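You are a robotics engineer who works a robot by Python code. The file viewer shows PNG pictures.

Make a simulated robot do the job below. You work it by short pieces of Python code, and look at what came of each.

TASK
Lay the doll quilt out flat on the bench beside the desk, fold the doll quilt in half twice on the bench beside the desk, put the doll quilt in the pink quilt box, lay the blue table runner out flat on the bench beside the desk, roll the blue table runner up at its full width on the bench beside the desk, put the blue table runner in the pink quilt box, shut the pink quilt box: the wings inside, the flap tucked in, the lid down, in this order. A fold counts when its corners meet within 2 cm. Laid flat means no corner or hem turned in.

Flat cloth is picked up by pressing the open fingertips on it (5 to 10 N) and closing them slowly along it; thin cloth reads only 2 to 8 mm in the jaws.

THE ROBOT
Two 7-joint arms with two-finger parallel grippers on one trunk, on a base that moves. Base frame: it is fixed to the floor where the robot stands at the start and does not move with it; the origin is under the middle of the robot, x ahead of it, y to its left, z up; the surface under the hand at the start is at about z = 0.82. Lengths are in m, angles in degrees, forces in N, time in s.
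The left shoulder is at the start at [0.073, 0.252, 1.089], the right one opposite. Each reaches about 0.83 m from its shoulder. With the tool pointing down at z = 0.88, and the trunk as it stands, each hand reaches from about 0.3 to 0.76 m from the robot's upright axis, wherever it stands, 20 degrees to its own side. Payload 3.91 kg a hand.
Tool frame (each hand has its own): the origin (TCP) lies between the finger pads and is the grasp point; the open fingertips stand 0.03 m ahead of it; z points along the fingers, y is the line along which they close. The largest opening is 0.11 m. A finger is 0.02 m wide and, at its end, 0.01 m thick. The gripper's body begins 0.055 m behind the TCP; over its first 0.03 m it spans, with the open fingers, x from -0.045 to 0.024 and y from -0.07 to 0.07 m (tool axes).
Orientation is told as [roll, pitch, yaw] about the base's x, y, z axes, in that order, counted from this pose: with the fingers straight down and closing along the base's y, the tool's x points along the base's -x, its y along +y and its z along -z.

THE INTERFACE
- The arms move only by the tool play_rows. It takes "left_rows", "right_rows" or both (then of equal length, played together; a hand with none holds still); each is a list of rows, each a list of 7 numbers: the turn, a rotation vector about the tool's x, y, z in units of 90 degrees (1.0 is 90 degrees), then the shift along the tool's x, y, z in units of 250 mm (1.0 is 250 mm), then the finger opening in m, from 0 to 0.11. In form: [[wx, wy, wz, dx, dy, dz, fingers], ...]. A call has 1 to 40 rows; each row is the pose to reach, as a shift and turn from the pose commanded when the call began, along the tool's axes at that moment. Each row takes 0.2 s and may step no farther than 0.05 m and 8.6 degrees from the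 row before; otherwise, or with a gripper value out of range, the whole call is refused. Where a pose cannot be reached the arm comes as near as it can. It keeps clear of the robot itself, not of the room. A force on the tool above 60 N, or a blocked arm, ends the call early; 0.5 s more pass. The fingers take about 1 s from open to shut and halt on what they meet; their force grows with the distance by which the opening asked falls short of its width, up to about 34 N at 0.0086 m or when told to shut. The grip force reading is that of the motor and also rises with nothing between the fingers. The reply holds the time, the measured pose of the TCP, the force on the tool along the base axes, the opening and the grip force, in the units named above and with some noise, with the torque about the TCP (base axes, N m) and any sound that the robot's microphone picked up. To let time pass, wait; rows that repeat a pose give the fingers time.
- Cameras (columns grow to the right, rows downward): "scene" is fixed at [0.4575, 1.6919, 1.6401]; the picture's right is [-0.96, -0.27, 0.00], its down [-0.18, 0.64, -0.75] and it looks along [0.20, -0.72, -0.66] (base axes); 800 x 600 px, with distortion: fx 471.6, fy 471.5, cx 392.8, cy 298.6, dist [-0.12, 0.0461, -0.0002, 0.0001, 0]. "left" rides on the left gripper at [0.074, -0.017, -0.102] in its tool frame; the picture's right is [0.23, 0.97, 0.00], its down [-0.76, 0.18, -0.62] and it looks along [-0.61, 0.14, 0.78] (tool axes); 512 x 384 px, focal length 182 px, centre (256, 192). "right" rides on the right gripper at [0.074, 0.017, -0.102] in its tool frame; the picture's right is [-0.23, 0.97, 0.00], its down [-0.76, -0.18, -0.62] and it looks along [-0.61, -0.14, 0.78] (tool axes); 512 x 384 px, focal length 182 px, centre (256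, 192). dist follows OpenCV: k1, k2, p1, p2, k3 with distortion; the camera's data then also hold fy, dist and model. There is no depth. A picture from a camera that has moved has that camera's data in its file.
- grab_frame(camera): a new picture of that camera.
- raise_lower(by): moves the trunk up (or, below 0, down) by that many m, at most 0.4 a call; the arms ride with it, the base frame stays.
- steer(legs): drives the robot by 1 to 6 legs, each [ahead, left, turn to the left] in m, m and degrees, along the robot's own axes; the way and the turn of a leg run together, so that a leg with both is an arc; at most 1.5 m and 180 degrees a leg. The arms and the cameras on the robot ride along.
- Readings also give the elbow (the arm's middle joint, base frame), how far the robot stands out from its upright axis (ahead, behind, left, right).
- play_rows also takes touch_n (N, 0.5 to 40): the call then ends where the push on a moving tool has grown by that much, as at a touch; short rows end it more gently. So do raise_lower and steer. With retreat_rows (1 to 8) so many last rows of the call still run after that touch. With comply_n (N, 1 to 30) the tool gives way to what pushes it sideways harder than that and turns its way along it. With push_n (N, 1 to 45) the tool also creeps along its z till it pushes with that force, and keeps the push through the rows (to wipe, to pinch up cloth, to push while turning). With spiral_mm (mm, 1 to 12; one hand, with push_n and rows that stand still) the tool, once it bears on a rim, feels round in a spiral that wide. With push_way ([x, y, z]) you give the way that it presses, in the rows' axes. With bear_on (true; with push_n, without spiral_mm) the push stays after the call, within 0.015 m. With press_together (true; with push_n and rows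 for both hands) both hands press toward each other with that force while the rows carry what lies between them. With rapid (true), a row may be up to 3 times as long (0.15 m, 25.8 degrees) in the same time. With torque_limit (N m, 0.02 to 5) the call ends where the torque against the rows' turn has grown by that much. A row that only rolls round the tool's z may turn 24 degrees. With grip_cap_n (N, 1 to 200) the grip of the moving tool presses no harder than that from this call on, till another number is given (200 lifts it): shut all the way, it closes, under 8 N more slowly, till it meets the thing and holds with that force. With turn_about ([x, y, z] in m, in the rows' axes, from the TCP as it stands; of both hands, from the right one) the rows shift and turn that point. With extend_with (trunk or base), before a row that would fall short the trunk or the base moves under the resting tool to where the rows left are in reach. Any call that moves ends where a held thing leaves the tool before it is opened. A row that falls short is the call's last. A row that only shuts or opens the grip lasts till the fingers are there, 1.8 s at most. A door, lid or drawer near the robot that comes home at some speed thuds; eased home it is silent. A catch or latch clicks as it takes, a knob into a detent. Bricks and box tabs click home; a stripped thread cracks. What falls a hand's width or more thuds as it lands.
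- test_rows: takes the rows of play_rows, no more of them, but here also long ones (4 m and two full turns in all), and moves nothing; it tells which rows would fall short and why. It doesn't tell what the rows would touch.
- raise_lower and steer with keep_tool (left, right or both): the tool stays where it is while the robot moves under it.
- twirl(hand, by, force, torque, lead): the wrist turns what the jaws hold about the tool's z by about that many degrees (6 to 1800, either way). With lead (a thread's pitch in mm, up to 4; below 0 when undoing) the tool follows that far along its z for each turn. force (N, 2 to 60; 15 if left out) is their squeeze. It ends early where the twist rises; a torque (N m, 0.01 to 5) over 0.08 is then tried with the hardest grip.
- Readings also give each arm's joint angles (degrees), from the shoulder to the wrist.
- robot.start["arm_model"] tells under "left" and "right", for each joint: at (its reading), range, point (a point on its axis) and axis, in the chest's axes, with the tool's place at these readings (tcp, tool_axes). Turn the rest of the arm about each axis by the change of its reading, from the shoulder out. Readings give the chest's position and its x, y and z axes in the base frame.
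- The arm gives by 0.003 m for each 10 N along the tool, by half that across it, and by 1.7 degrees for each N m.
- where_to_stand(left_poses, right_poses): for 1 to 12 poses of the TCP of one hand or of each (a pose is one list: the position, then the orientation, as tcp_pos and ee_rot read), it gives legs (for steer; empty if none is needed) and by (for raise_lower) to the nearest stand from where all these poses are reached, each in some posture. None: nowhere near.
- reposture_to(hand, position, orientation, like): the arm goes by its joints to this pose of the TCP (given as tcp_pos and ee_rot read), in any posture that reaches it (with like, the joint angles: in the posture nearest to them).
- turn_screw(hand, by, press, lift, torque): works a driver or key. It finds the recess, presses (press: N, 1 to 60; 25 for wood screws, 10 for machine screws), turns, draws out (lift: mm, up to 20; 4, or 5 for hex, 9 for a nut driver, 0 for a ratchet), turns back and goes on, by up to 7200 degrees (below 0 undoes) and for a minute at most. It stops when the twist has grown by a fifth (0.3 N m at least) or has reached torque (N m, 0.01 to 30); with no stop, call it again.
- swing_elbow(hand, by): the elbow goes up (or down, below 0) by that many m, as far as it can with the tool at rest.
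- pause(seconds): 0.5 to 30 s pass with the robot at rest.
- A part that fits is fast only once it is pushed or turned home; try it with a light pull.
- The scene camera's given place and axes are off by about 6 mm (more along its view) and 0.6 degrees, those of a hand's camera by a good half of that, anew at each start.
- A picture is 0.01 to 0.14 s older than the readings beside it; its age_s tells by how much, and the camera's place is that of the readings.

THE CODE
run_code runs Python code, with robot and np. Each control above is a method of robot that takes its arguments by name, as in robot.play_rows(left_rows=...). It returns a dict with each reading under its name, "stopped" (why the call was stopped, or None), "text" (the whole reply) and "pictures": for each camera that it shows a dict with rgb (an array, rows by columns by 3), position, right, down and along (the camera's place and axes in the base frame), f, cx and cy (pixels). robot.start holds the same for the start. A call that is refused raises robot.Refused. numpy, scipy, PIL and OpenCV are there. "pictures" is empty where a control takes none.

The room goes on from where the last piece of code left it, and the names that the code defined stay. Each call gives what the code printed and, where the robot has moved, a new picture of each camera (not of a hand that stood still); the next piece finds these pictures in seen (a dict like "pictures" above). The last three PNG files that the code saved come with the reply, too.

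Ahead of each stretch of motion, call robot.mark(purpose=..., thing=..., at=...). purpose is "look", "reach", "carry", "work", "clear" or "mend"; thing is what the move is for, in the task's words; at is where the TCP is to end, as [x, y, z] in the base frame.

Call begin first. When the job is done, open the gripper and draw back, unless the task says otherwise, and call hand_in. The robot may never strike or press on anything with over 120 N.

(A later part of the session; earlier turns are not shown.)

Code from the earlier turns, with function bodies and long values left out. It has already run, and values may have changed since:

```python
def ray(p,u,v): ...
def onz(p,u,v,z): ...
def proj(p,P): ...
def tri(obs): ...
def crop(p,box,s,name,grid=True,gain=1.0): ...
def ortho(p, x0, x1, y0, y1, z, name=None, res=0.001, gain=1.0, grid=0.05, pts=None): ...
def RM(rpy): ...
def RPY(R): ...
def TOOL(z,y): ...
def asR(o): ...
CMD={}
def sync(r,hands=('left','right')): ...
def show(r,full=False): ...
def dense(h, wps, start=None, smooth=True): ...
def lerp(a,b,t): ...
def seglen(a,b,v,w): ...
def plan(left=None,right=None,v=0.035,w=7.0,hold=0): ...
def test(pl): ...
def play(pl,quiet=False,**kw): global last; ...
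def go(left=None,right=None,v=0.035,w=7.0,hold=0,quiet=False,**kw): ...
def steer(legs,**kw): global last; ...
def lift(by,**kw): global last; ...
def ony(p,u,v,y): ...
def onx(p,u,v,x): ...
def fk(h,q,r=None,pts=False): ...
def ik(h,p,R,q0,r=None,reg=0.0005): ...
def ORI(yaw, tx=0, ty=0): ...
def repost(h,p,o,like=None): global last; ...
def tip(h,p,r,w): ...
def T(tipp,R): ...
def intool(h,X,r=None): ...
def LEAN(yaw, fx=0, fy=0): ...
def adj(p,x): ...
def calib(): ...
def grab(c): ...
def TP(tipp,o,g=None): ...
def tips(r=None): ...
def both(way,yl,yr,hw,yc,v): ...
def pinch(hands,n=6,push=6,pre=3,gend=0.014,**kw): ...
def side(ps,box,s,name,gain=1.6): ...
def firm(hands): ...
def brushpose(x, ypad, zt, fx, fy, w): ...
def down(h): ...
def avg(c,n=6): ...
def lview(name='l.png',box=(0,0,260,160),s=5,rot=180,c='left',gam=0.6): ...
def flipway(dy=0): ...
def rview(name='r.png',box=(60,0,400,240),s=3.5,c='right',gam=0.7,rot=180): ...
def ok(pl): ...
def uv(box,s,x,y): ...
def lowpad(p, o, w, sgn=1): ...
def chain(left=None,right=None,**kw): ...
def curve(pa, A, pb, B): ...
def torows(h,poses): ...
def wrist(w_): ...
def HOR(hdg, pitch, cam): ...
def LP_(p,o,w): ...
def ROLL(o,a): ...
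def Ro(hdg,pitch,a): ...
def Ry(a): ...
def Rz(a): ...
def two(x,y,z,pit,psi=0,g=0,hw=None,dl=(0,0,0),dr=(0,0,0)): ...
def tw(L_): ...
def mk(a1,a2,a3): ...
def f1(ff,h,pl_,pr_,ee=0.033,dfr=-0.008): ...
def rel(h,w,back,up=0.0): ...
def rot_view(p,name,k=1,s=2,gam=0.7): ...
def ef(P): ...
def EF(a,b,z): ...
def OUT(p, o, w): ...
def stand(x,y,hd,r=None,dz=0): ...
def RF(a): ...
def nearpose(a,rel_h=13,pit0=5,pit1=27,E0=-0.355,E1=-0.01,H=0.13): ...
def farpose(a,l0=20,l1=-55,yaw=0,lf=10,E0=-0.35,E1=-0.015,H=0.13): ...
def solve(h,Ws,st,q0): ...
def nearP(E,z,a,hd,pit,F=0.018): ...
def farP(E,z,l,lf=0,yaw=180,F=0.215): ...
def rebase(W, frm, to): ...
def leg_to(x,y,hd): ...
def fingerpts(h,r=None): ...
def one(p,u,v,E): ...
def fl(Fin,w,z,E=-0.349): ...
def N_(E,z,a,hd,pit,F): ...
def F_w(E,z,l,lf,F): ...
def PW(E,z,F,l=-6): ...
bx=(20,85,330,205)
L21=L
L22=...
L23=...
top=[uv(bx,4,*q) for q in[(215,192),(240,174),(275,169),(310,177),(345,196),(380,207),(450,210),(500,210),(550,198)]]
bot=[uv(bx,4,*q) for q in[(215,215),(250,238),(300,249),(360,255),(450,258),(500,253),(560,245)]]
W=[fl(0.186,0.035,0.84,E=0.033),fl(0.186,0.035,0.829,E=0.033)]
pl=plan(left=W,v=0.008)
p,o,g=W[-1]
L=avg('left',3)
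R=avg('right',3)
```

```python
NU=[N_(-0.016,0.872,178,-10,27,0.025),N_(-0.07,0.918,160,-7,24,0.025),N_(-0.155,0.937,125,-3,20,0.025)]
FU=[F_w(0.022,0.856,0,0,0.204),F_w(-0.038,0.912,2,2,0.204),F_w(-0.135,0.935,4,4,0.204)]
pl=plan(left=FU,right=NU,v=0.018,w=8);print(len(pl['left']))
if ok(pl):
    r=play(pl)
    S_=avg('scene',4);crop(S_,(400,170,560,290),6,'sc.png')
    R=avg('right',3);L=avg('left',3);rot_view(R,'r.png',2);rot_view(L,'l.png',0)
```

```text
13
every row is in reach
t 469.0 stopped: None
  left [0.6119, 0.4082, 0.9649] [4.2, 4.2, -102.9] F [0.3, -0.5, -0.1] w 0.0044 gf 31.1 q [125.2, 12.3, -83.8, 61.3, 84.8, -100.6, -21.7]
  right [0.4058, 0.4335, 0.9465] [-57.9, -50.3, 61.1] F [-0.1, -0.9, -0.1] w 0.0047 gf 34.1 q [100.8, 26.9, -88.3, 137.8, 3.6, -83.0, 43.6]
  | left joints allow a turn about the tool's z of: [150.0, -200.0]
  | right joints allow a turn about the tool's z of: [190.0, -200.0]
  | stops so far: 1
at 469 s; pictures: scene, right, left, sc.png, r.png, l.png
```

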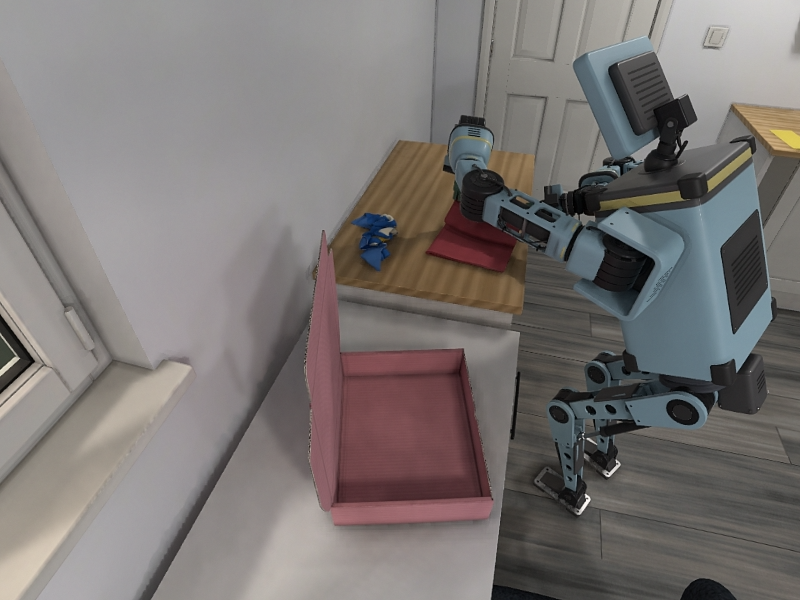

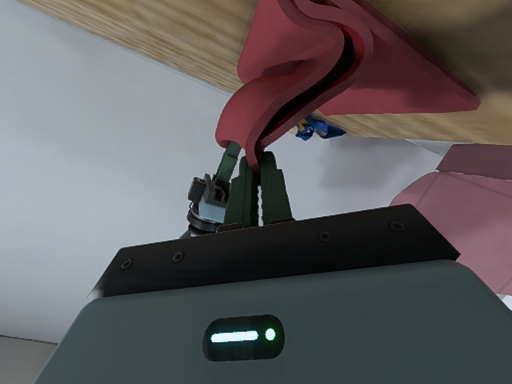

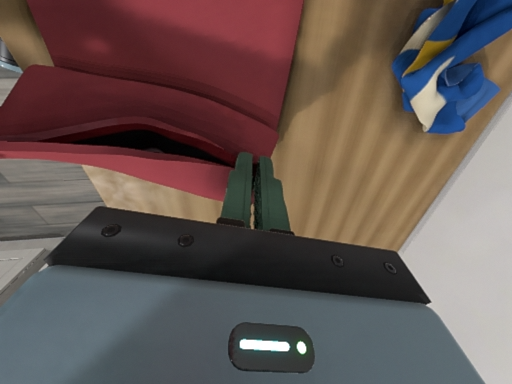

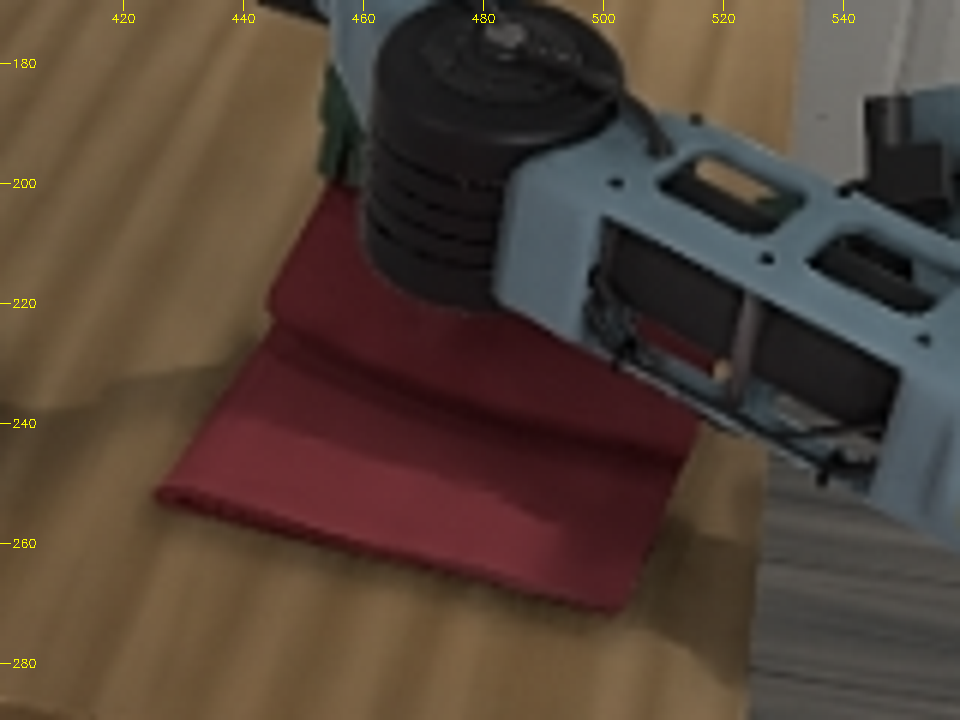

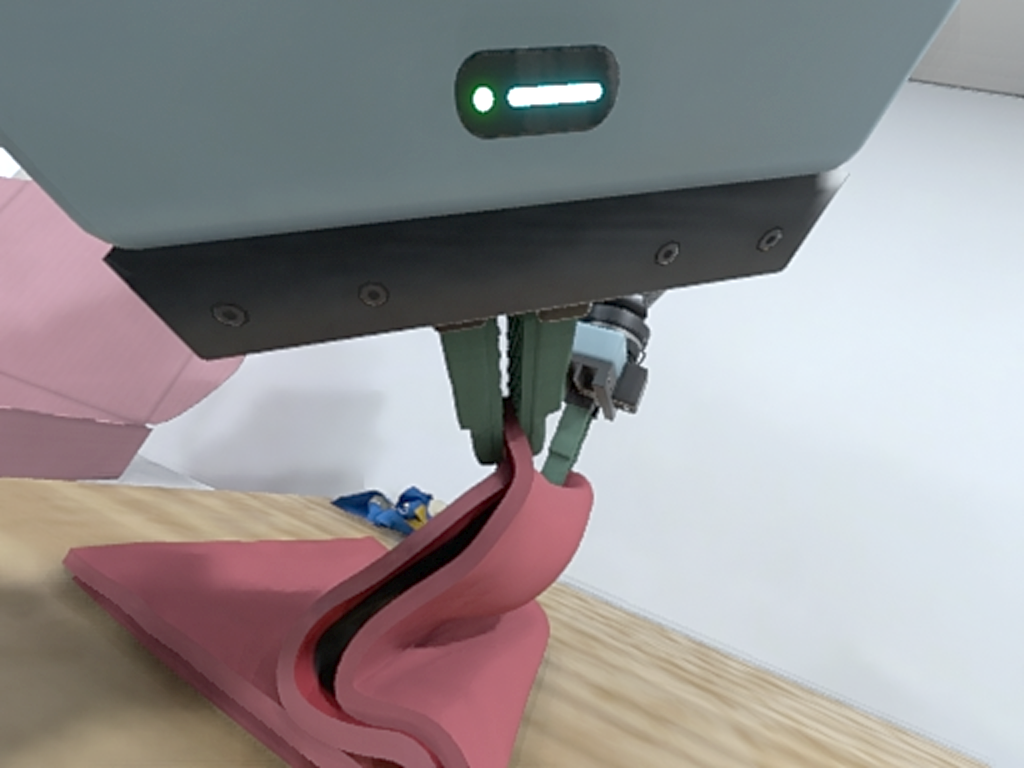

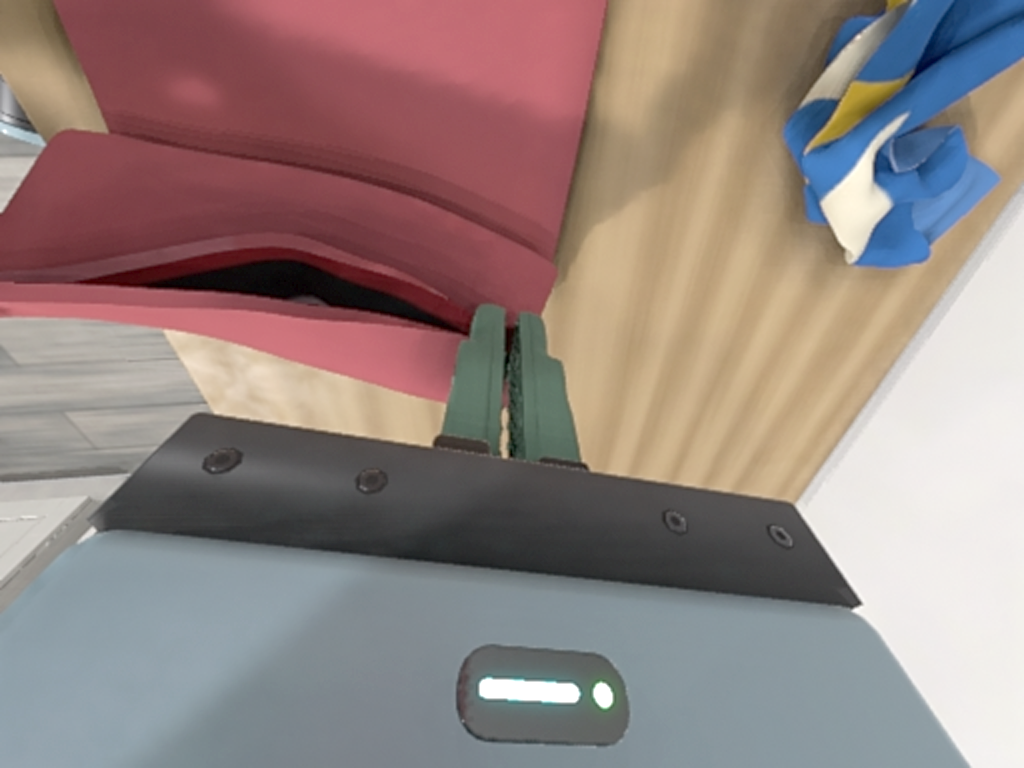

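```python
NU=[N_(-0.195,0.988,105,-5,24,0.025),N_(-0.25,0.96,85,-5,22,0.025)]
FU=[F_w(-0.17,0.988,-18,6,0.204),F_w(-0.225,0.962,-25,8,0.204)]
pl=plan(left=FU,right=NU,v=0.018,w=8);print(len(pl['left']))
if ok(pl):
    r=play(pl)
    S_=avg('scene',4);crop(S_,(400,170,560,290),6,'sc.png')
    R=avg('right',3);L=avg('left',3);rot_view(R,'r.png',2);rot_view(L,'l.png',0)
```

```text
8
every row is in reach
t 471.2 stopped: None
  left [0.5948, 0.3332, 0.9894] [8.7, -24.6, -107.1] F [-0.9, -0.3, 0.2] w 0.0044 gf 31.3 q [119.7, 15.4, -73.6, 68.5, 83.7, -78.6, -20.2]
  right [0.3851, 0.3433, 0.9708] [11.6, -67.4, -17.6] F [-0.8, 0.7, -0.2] w 0.0047 gf 33.8 q [89.9, 42.4, -68.0, 141.5, 15.4, -74.6, 68.4]
  | left joints allow a turn about the tool's z of: [150.0, -190.0]
  | right joints allow a turn about the tool's z of: [170.0, -310.0]
  | stops so far: 1
at 471 s; pictures: scene, right, left, sc.png, r.png, l.png
```

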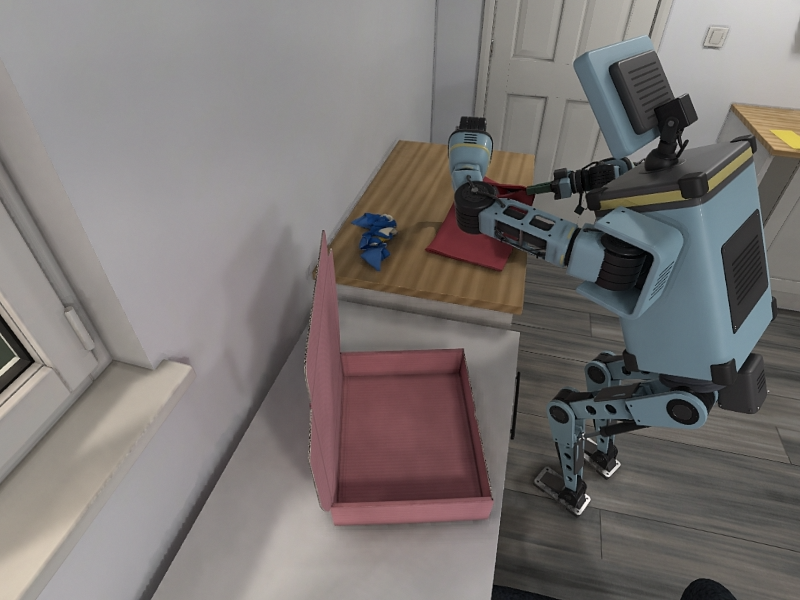

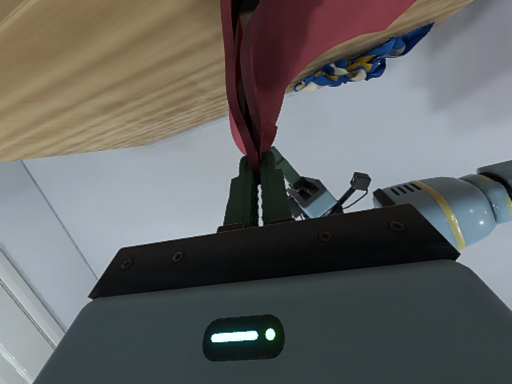

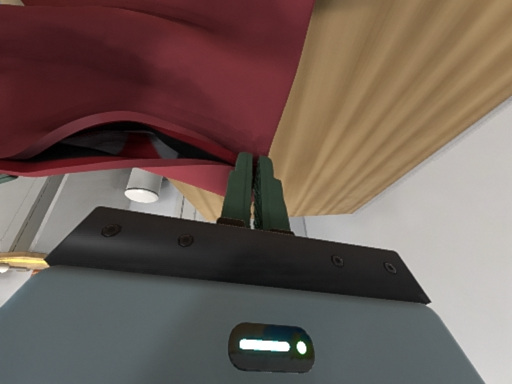

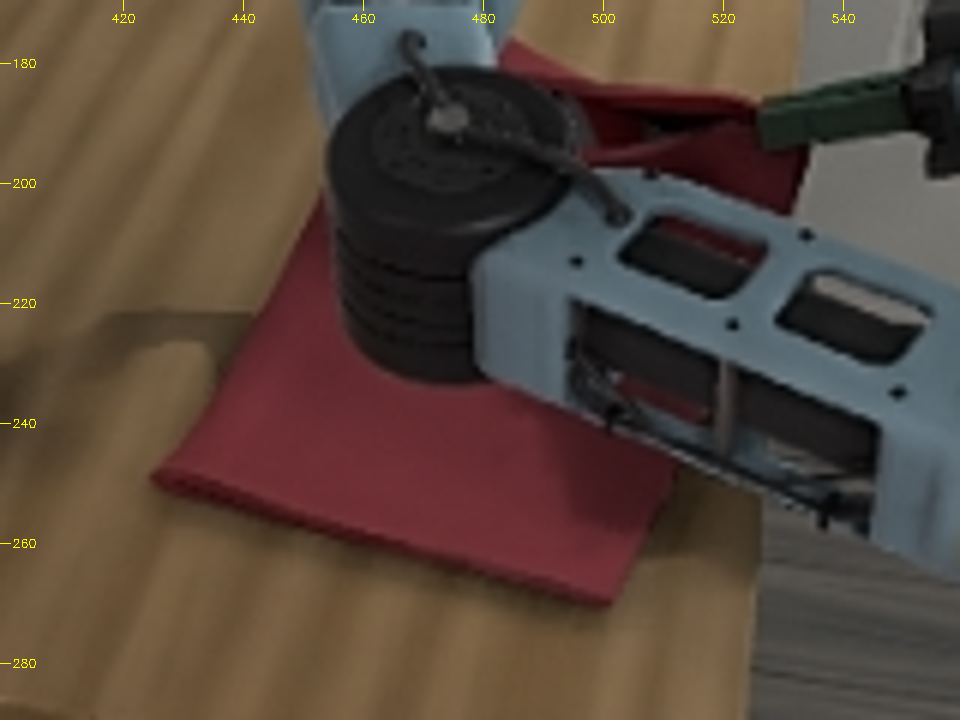

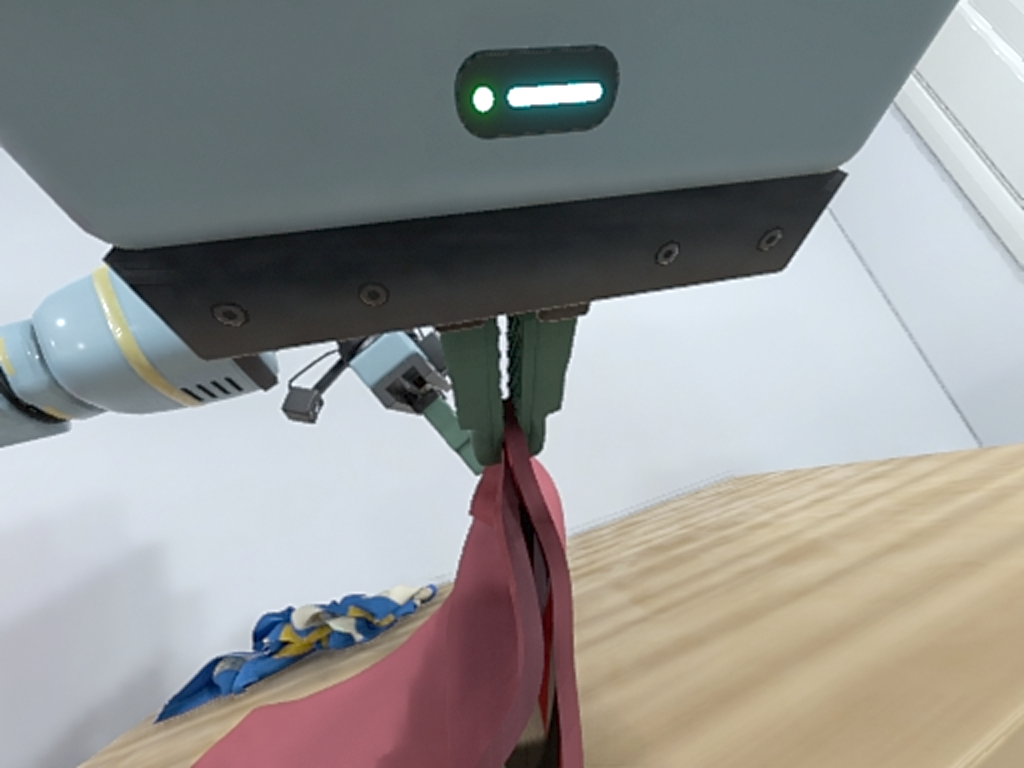

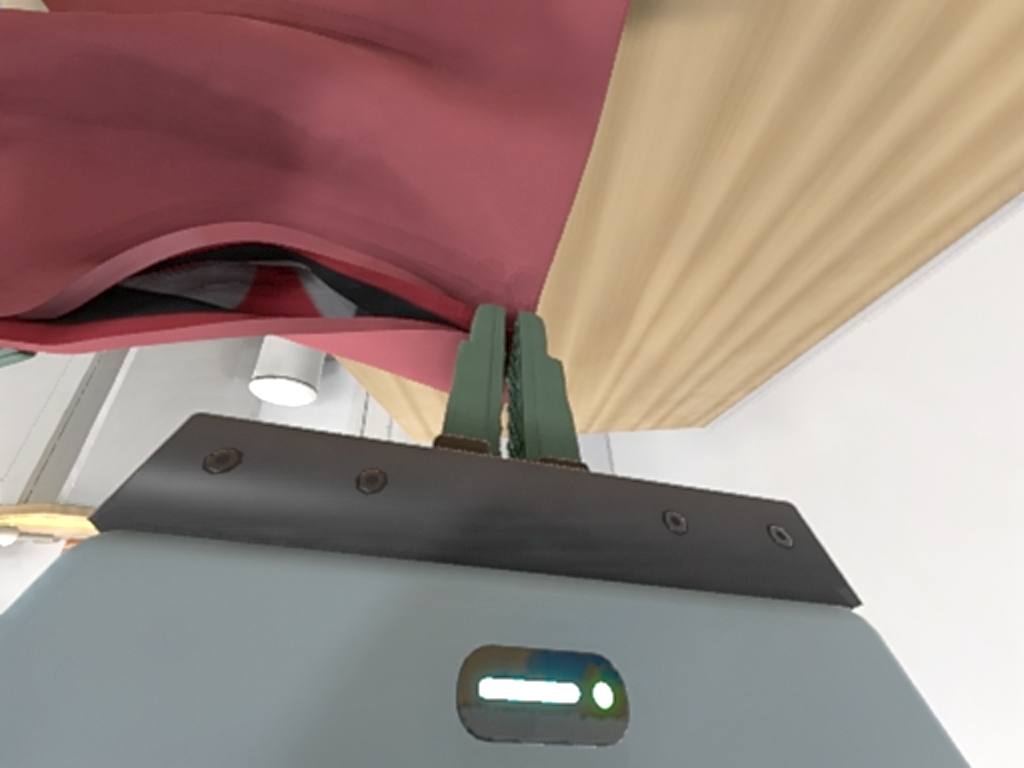

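```python
print([ef(onz(S_,*px,0.83)) for px in[(424.5,248.8),(501.3,269.7)]],[ef(onz(S_,*px,0.83)) for px in[(425.3,251.5),(502.5,271.5)]])
NU=[N_(-0.185,0.93,115,-5,22,0.026),N_(-0.10,0.912,150,-7,24,0.027),N_(-0.045,0.878,178,-10,27,0.028)]
FU=[F_w(-0.16,0.93,-15,6,0.206),F_w(-0.08,0.912,-6,3,0.207),F_w(-0.025,0.877,-2,1,0.208)]
pl=plan(left=FU,right=NU,v=0.02,w=8);print(len(pl['left']))
if ok(pl):
    robot.mark(purpose='work',thing='doll quilt',at=[float(x) for x in NU[-1][0]])
    r=play(pl)
    R=avg('right',3);L=avg('left',3);crop(R,(170,40,370,220),5,'r.png',gain=1.5);crop(L,(0,30,340,220),3,'l.png',gain=1.5)
```

```text
[array([0.0094, 0.2416]), array([-0.0026,  0.0051])] [array([0.0208, 0.2334]), array([ 0.0038, -0.0006])]
13
every row is in reach
t 474.7 stopped: None
  left [0.6443, 0.5157, 0.9078] [0.9, -1.8, -103.2] F [0.5, 0.3, -0.2] w 0.0044 gf 30.7 q [116.6, 34.4, -80.5, 81.8, 85.3, -94.5, -23.6]
  right [0.4367, 0.5421, 0.8907] [-62.9, -1.6, 79.1] F [0.4, -0.4, -0.5] w 0.0047 gf 33.8 q [111.6, -1.0, -103.7, 120.6, 13.3, -96.3, 12.7]
  | left joints allow a turn about the tool's z of: [140.0, -190.0]
  | right joints allow a turn about the tool's z of: [190.0, -70.0]
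  | stops so far: 1
at 475 s; pictures: scene, right, left, r.png, l.png
```

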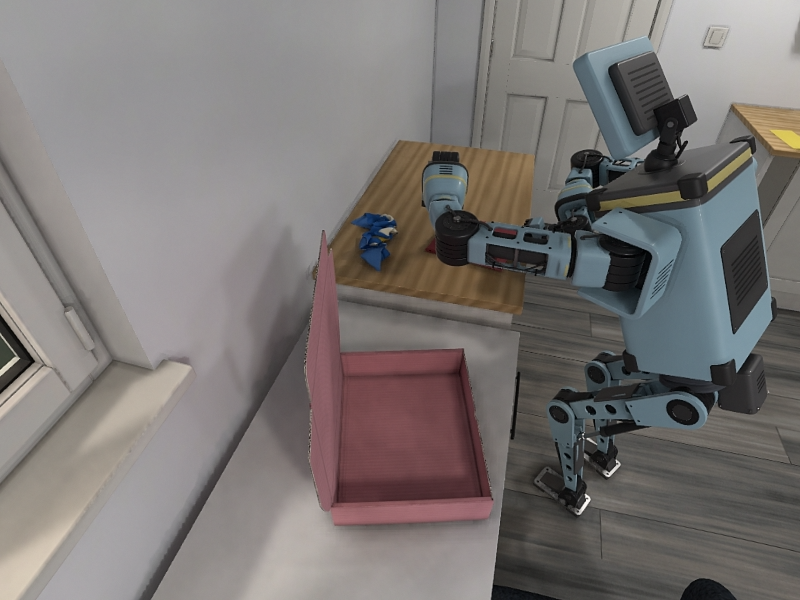

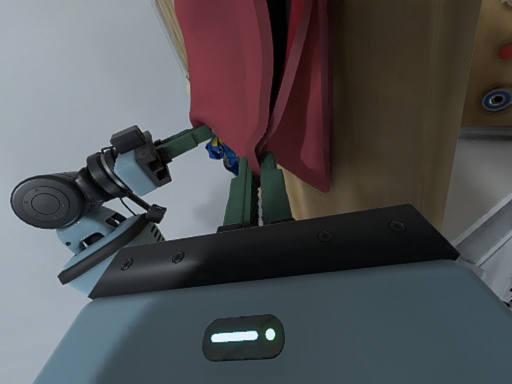

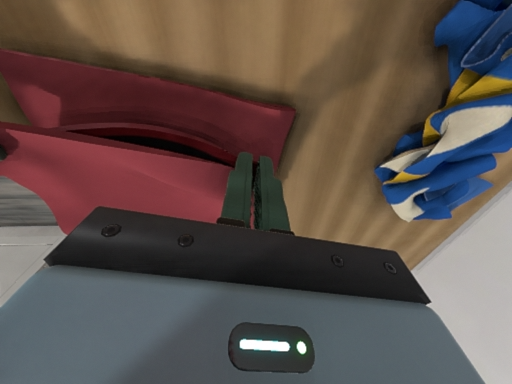

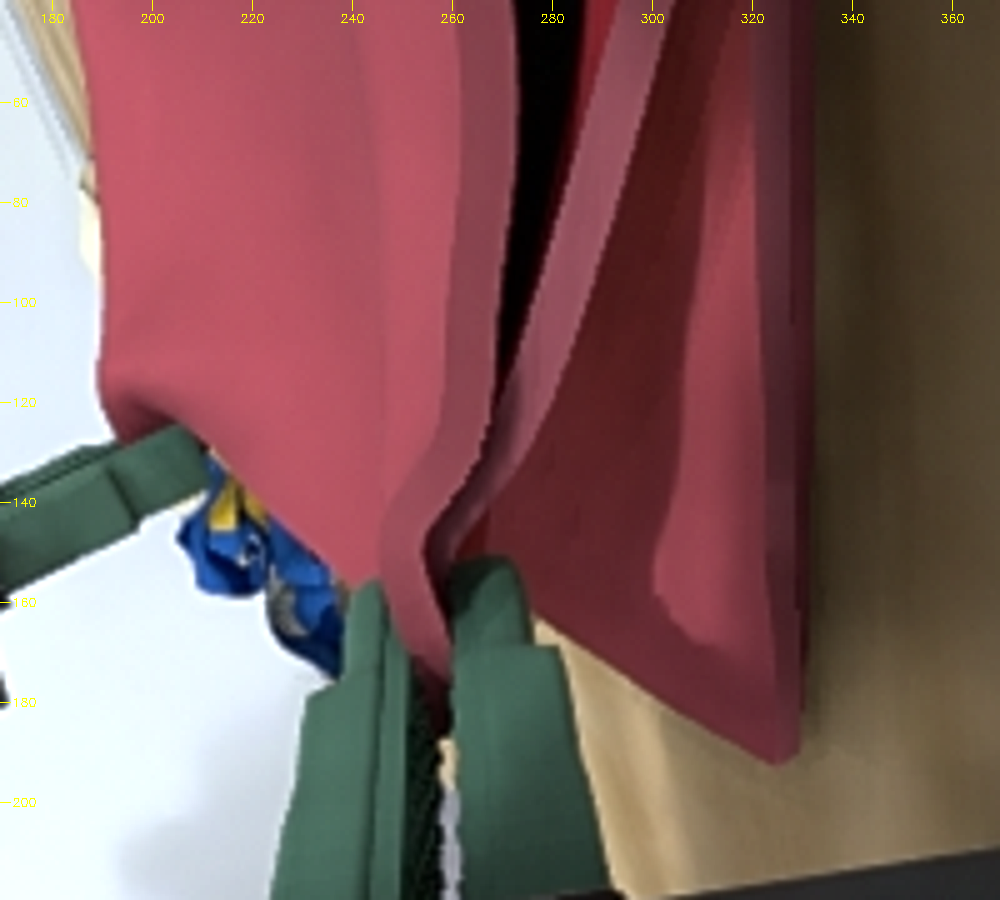

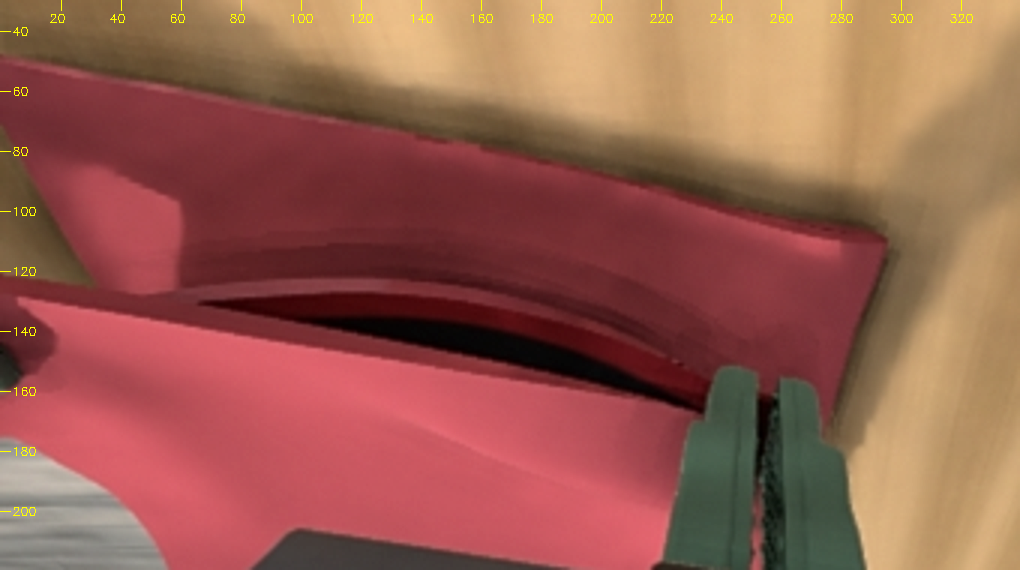

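```python
R24=R;L24=L
for nm,p_,px,z in[('Btop',R24,(325,192.5),.832),('Bbot',R24,(329.3,189.5),.827),('Bbot',R24,(329.3,189.5),.825),('S',R24,(331.5,168),.8204),('hemS',R24,(332.3,100),.8204),('hemB',R24,(321.5,100),.833),('cr',L24,(295,109),.829),('Bedge',L24,(10,53),.833),('Bedge',L24,(120,74),.833),('Bedge',L24,(220,95),.833)]:
    P=onz(p_,*px,z);print(nm,P.round(4),ef(P))
print({h:(ef(P),P[2]) for h,P in tips().items()})
```

```text
Btop [0.4419 0.5852 0.832 ] [-0.0037 -0.0033]
Bbot [0.4417 0.5846 0.827 ] [-0.0043 -0.0034]
Bbot [0.4443 0.5867 0.825 ] [-0.0017 -0.0014]
S [0.4424 0.5658 0.8204] [-0.0224  0.0016]
hemS [0.4313 0.5107 0.8204] [-0.0786  0.0035]
hemB [0.4269 0.507  0.833 ] [-0.0833  0.    ]
cr [0.6793 0.5438 0.829 ] [0.0107 0.2372]
Bedge [0.4567 0.5862 0.833 ] [0.0007 0.0109]
Bedge [0.5331 0.5725 0.833 ] [0.0049 0.0884]
Bedge [0.6119 0.5568 0.833 ] [0.0078 0.1686]
{'left': (array([-0.0257,  0.21  ]), np.float64(0.8778)), 'right': (array([-0.0453,  0.0282]), np.float64(0.877))}
at 475 s; pictures: none, as the robot has not moved
```

```python
NU=[N_(-0.026,0.862,180,-10,27,0.030),N_(-0.018,0.850,180,-10,27,0.030)]
FU=[F_w(-0.003,0.856,0,0,0.211),F_w(0.004,0.842,0,0,0.213)]
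r=play(plan(left=FU,right=NU,v=[0.01,0.006]),quiet=True)
W=[farP(0.004,0.843,0,0,F=0.216)[:2]+(0.016,),farP(0.008,0.848,0,0,F=0.220)[:2]+(0.034,),farP(0.028,0.862,-6,1,F=0.218)[:2]+(0.04,),farP(0.045,0.872,-14,2,F=0.21)[:2]+(0.04,)]
pl=plan(left=W,v=[0.003,0.004,0.012,0.015])
if ok(pl):
    robot.mark(purpose='clear',thing='doll quilt',at=[float(x) for x in W[-1][0]])
    r=play(pl)
    R=avg('right',3);L=avg('left',3);crop(R,(170,40,370,220),5,'r.png',gain=1.5);crop(L,(0,100,340,240),4,'l.png',gain=1.5)
```

```text
every row is in reach
t 478.7 stopped: None
  left [0.6632, 0.5896, 0.9017] [2.1, -14.1, -103.5] F [-0.1, -0.1, -0.4] w 0.04 gf 0.0 q [110.9, 51.6, -75.4, 92.5, 89.4, -83.9, -30.5]
  right [0.4426, 0.5665, 0.863] [-62.9, 0.0, 79.9] F [0.3, -0.1, 0.8] w 0.0047 gf 34.0 q [108.6, -5.9, -107.0, 114.5, 10.7, -95.5, 12.7]
  | left joints allow a turn about the tool's z of: [140.0, -200.0]
  | stops so far: 1
at 479 s; pictures: scene, right, left, r.png, l.png
```

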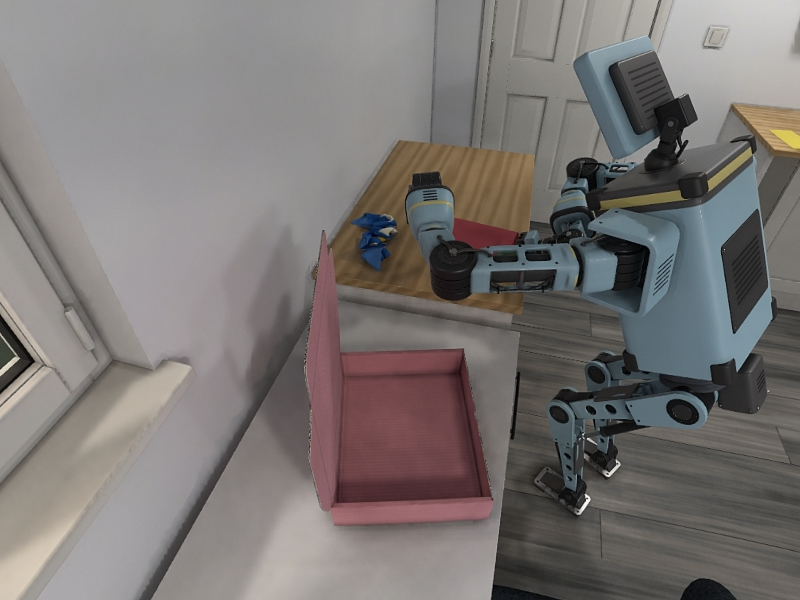

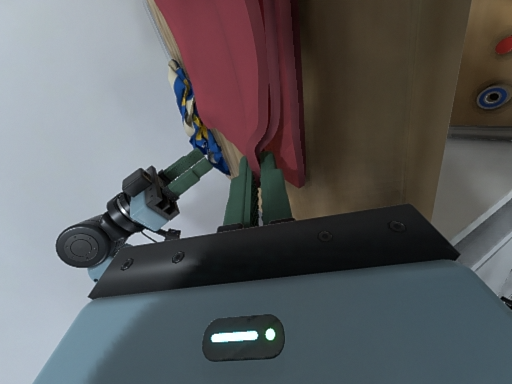

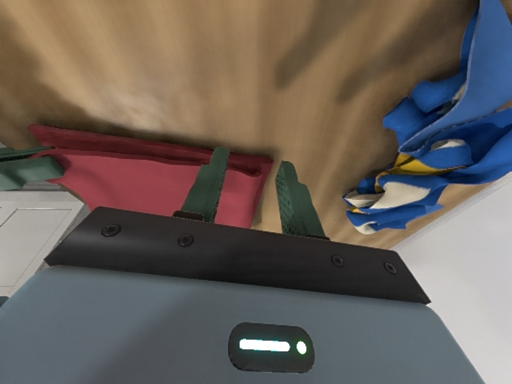

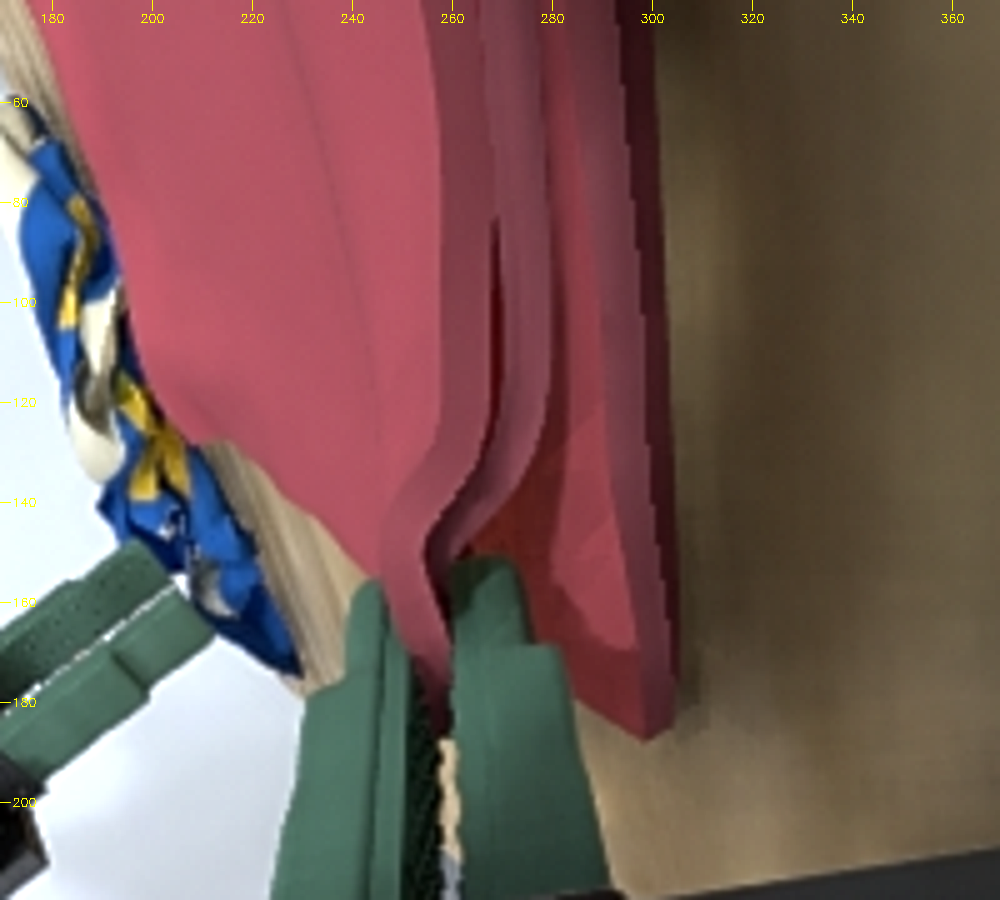

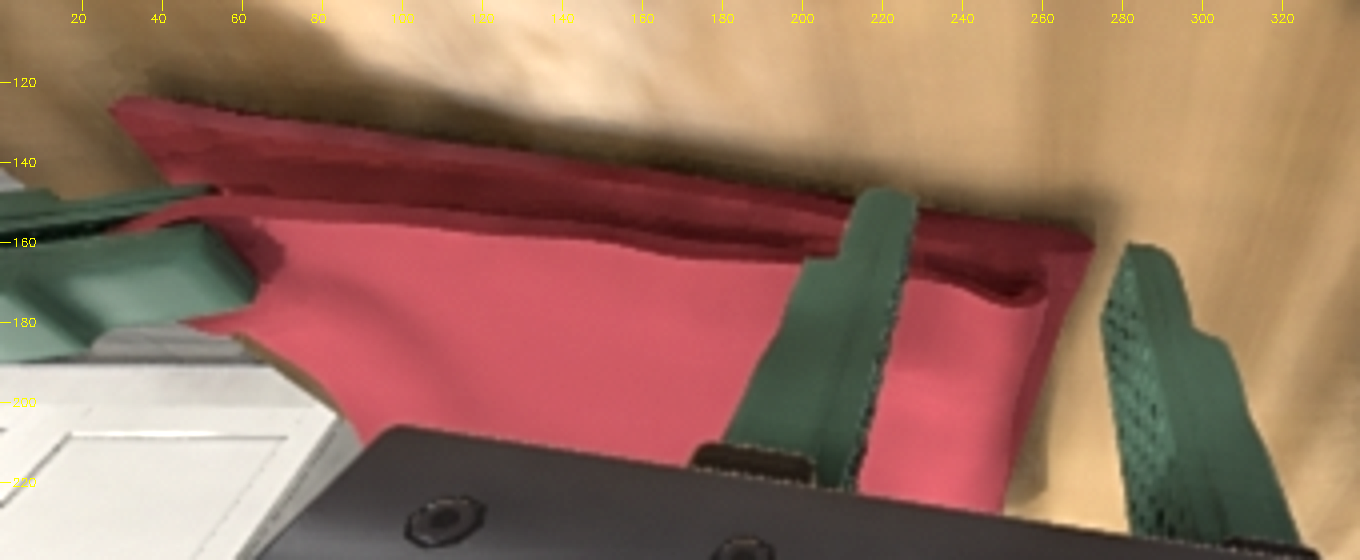

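```python
R25=R;L25=L
for nm,px,zs in[('low tip',(273,160.5),[.828]),('top tip',(261,172.5),[.84,.843,.846]),('top edge I',(120,157.5),[.846]),('top edge I',(190,165),[.846]),('Btop',(27.5,127.5),[.833]),('Bbot',(31,123.7),[.827]),('Bedge',(120,137),[.833])]:
    for z in zs:
        P=onz(L25,*px,z);print(nm,P.round(4),ef(P))
print(tri([(L25,27.5,127.5),(R25,298.5,187.5)]),tri([(L25,31,123.7),(R25,304.5,184)]))
print(tri([(L25,255,176),(R25,207,128)]))
print('I now',tri([(L25,29,157),(R25,258,187)]))
print({k:(ef(P),P[2].round(4)) for k,P in fingerpts('right').items()})
```

```text
low tip [0.6804 0.545  0.828 ] [0.0121 0.238 ]
top tip [0.6669 0.5378 0.84  ] [0.0019 0.2265]
top tip [0.6669 0.5409 0.843 ] [0.005  0.2258]
top tip [0.6668 0.5441 0.846 ] [0.0081 0.225 ]
top edge I [0.5244 0.5636 0.846 ] [-0.0057  0.0819]
top edge I [0.5926 0.5542 0.846 ] [0.0008 0.1504]
Btop [0.4443 0.5884 0.833 ] [ 0.     -0.0018]
Bbot [0.4432 0.5887 0.827 ] [ 0.     -0.0029]
Bedge [0.5273 0.5786 0.833 ] [0.0096 0.0812]
(array([0.4446, 0.5864, 0.8323]), [0.002, 0.002]) (array([0.4442, 0.5865, 0.8265]), [0.0025, 0.0025])
(array([0.6606, 0.5392, 0.8492]), [0.0018, 0.0018])
I now (array([0.4554, 0.5749, 0.8603]), [0.0013, 0.0013])
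{(1, 1): (array([-0.0303,  0.0278]), np.float64(0.8472)), (1, -1): (array([-0.0301,  0.0299]), np.float64(0.8514)), (-1, 1): (array([-0.0103,  0.0267]), np.float64(0.8472)), (-1, -1): (array([-0.0102,  0.0288]), np.float64(0.8514))}
at 479 s; pictures: none, as the robot has not moved
```

```python
o=CMD['right'][1]
def NT(E,F,z,w): return LP_(EF(E,F,z),o,w)
W=[N_(-0.012,0.849,180,-10,27,0.029)]
play(plan(right=W,v=0.003),quiet=True)
W=[NT(-0.012,0.028,0.847,0.02),NT(0.004,0.012,0.849,0.026),NT(0.016,-0.02,0.856,0.03)]
pl=plan(right=W,v=[0.004,0.008,0.012])
if ok(pl):
    robot.mark(purpose='clear',thing='doll quilt',at=[float(x) for x in W[-1][0]])
    r=play(pl)
    R=avg('right',4);L=avg('left',4);crop(R,(200,40,340,200),6,'r.png',gain=1.5);crop(L,(0,100,300,240),4,'l.png',gain=1.5)
```

```text
every row is in reach
t 482.1 stopped: None
  left [0.6632, 0.5898, 0.9017] [2.1, -14.0, -103.5] F [-0.3, -0.6, -0.7] w 0.04 gf 0.0 q [111.2, 51.6, -75.3, 92.6, 89.5, -84.2, -30.4]
  right [0.4113, 0.6125, 0.8821] [-62.9, 0.0, 80.0] F [-0.3, 0.4, -0.7] w 0.0306 gf 0.0 q [108.0, -13.1, -104.9, 117.0, 12.9, -105.1, 13.2]
  | right joints allow a turn about the tool's z of: [170.0, -20.0]
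  | stops so far: 1
at 482 s; pictures: scene, right, r.png, l.png
```

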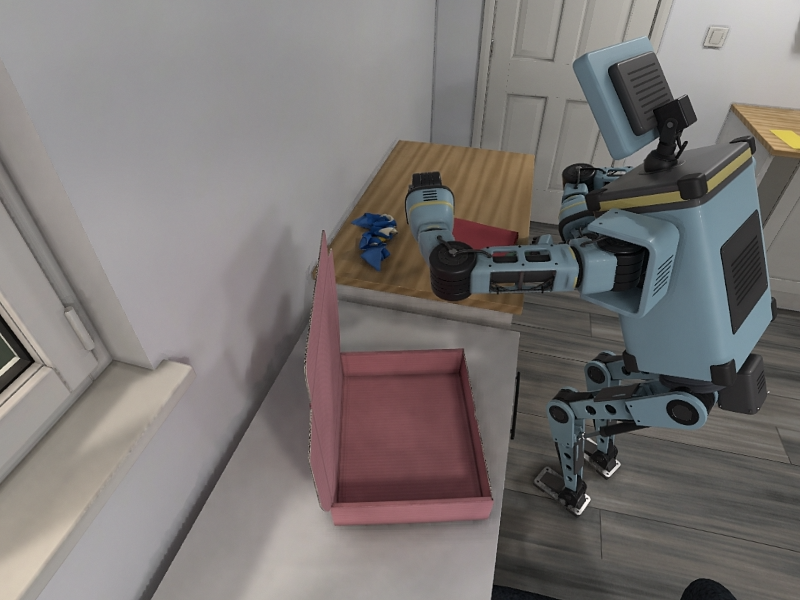

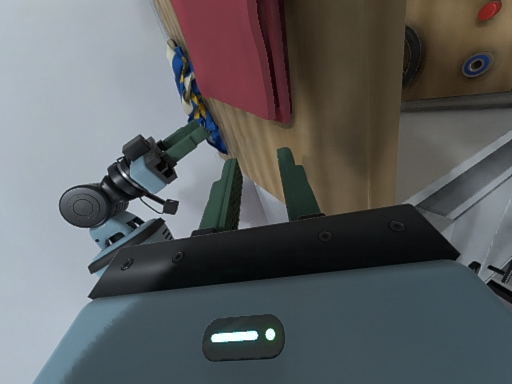

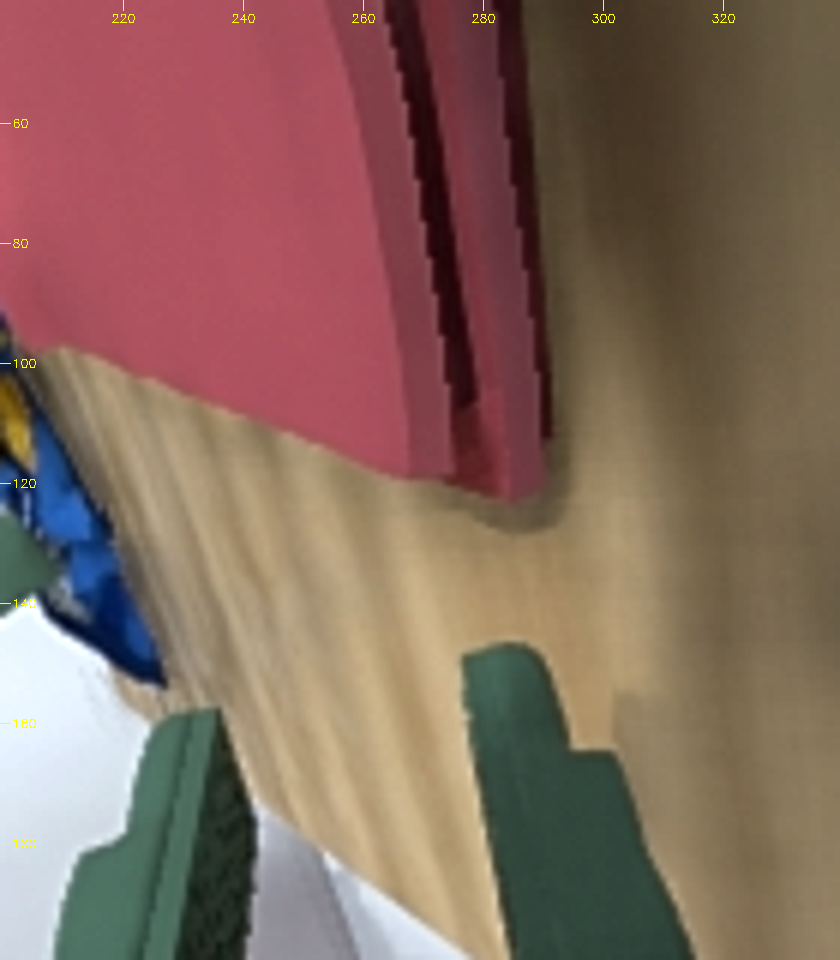

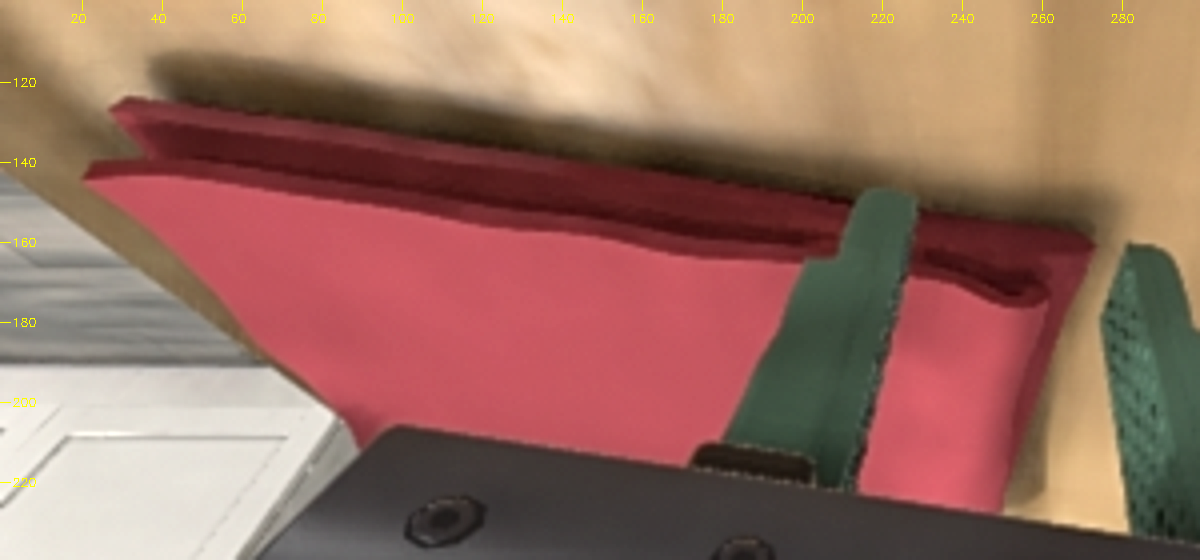

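```python
R26=R;L26=L
crop(R,(255,85,305,135),18,'r.png',gain=1.9);crop(L,(10,110,80,160),16,'l.png',gain=2.2)
for nm,ob in [('Itop',[(R26,268,119),(L26,20.5,144.3)]),('Ibot',[(R26,275,118.5),(L26,22.5,140)]),('Btop',[(R26,284.5,123.2),(L26,27,127.5)]),('Bbot',[(R26,289.7,121.5),(L26,31,123.7)])]:
    P,er=tri(ob);print(nm,P.round(4),ef(P),er)
for nm,px,z in[('Kbot',(278.7,106.5),.8325),('Sbot',(291.5,112.5),.8204),('Bbot',(289.7,121.5),.826),('Ibot',(275,118.5),.839)]:
    P=onz(R26,*px,z);print(nm,P.round(4),ef(P))
```

```text
Itop [0.4409 0.5786 0.8477] [-0.0104 -0.0028] [0.0016, 0.0016]
Ibot [0.4395 0.5798 0.8424] [-0.0095 -0.0044] [0.0014, 0.0014]
Btop [0.4436 0.587  0.8327] [-0.0015 -0.0021] [0.0013, 0.0013]
Bbot [0.4438 0.5875 0.8273] [-0.001 -0.002] [0.0014, 0.0014]
Kbot [0.448  0.5721 0.8325] [-0.0151  0.0056]
Sbot [0.4498 0.5808 0.8204] [-0.0061  0.0054]
Bbot [0.4467 0.5867 0.826 ] [-0.0011  0.0009]
Ibot [0.447  0.5797 0.839 ] [-0.0078  0.0029]
at 482 s; pictures: r.png, l.png
```

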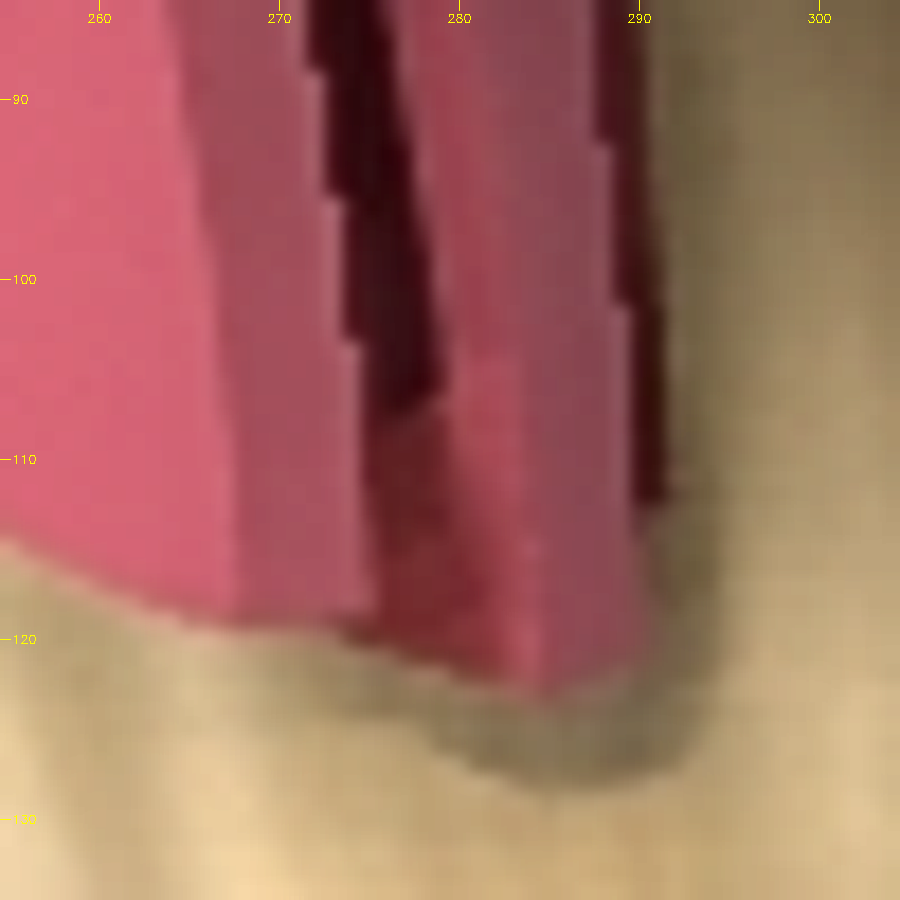

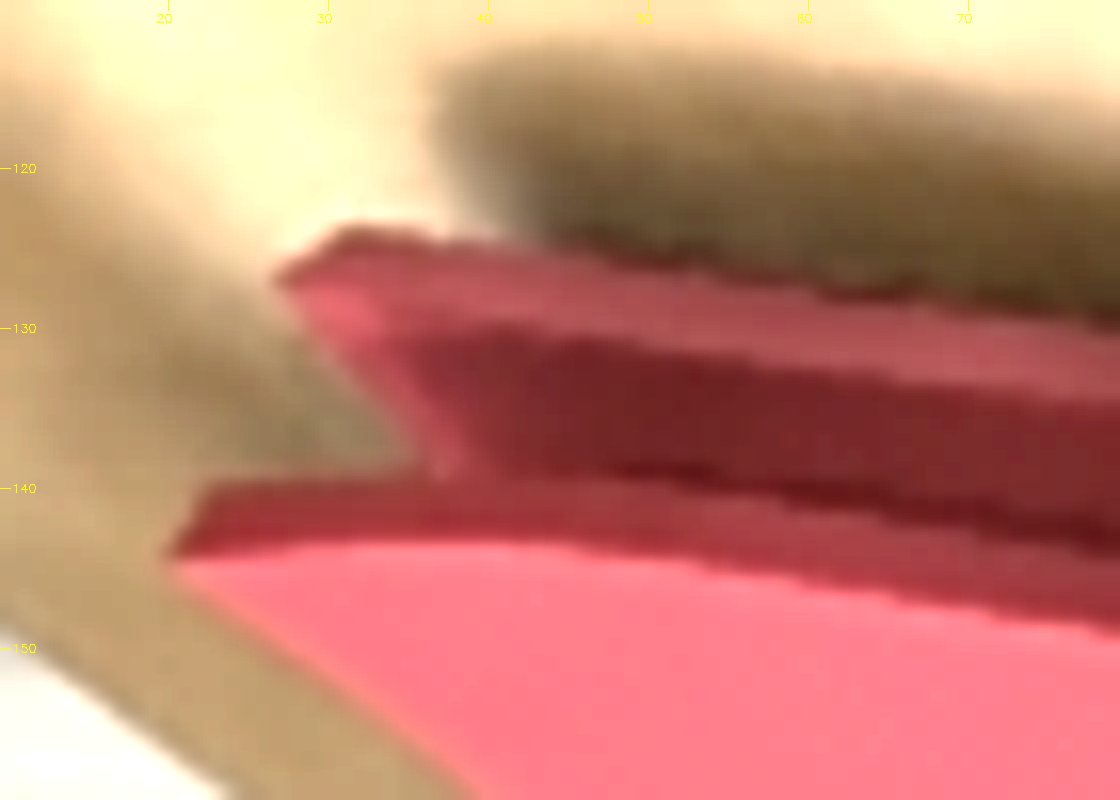

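```python
SB=avg('scene',10)
crop(SB,(290,335,510,535),5,'b1.png',gain=1.5);crop(SB,(285,215,385,375),7,'b2.png',gain=1.5);crop(SB,(290,440,400,540),10,'b3.png',gain=1.5)
```

```text
at 482 s; pictures: b1.png, b2.png, b3.png
```

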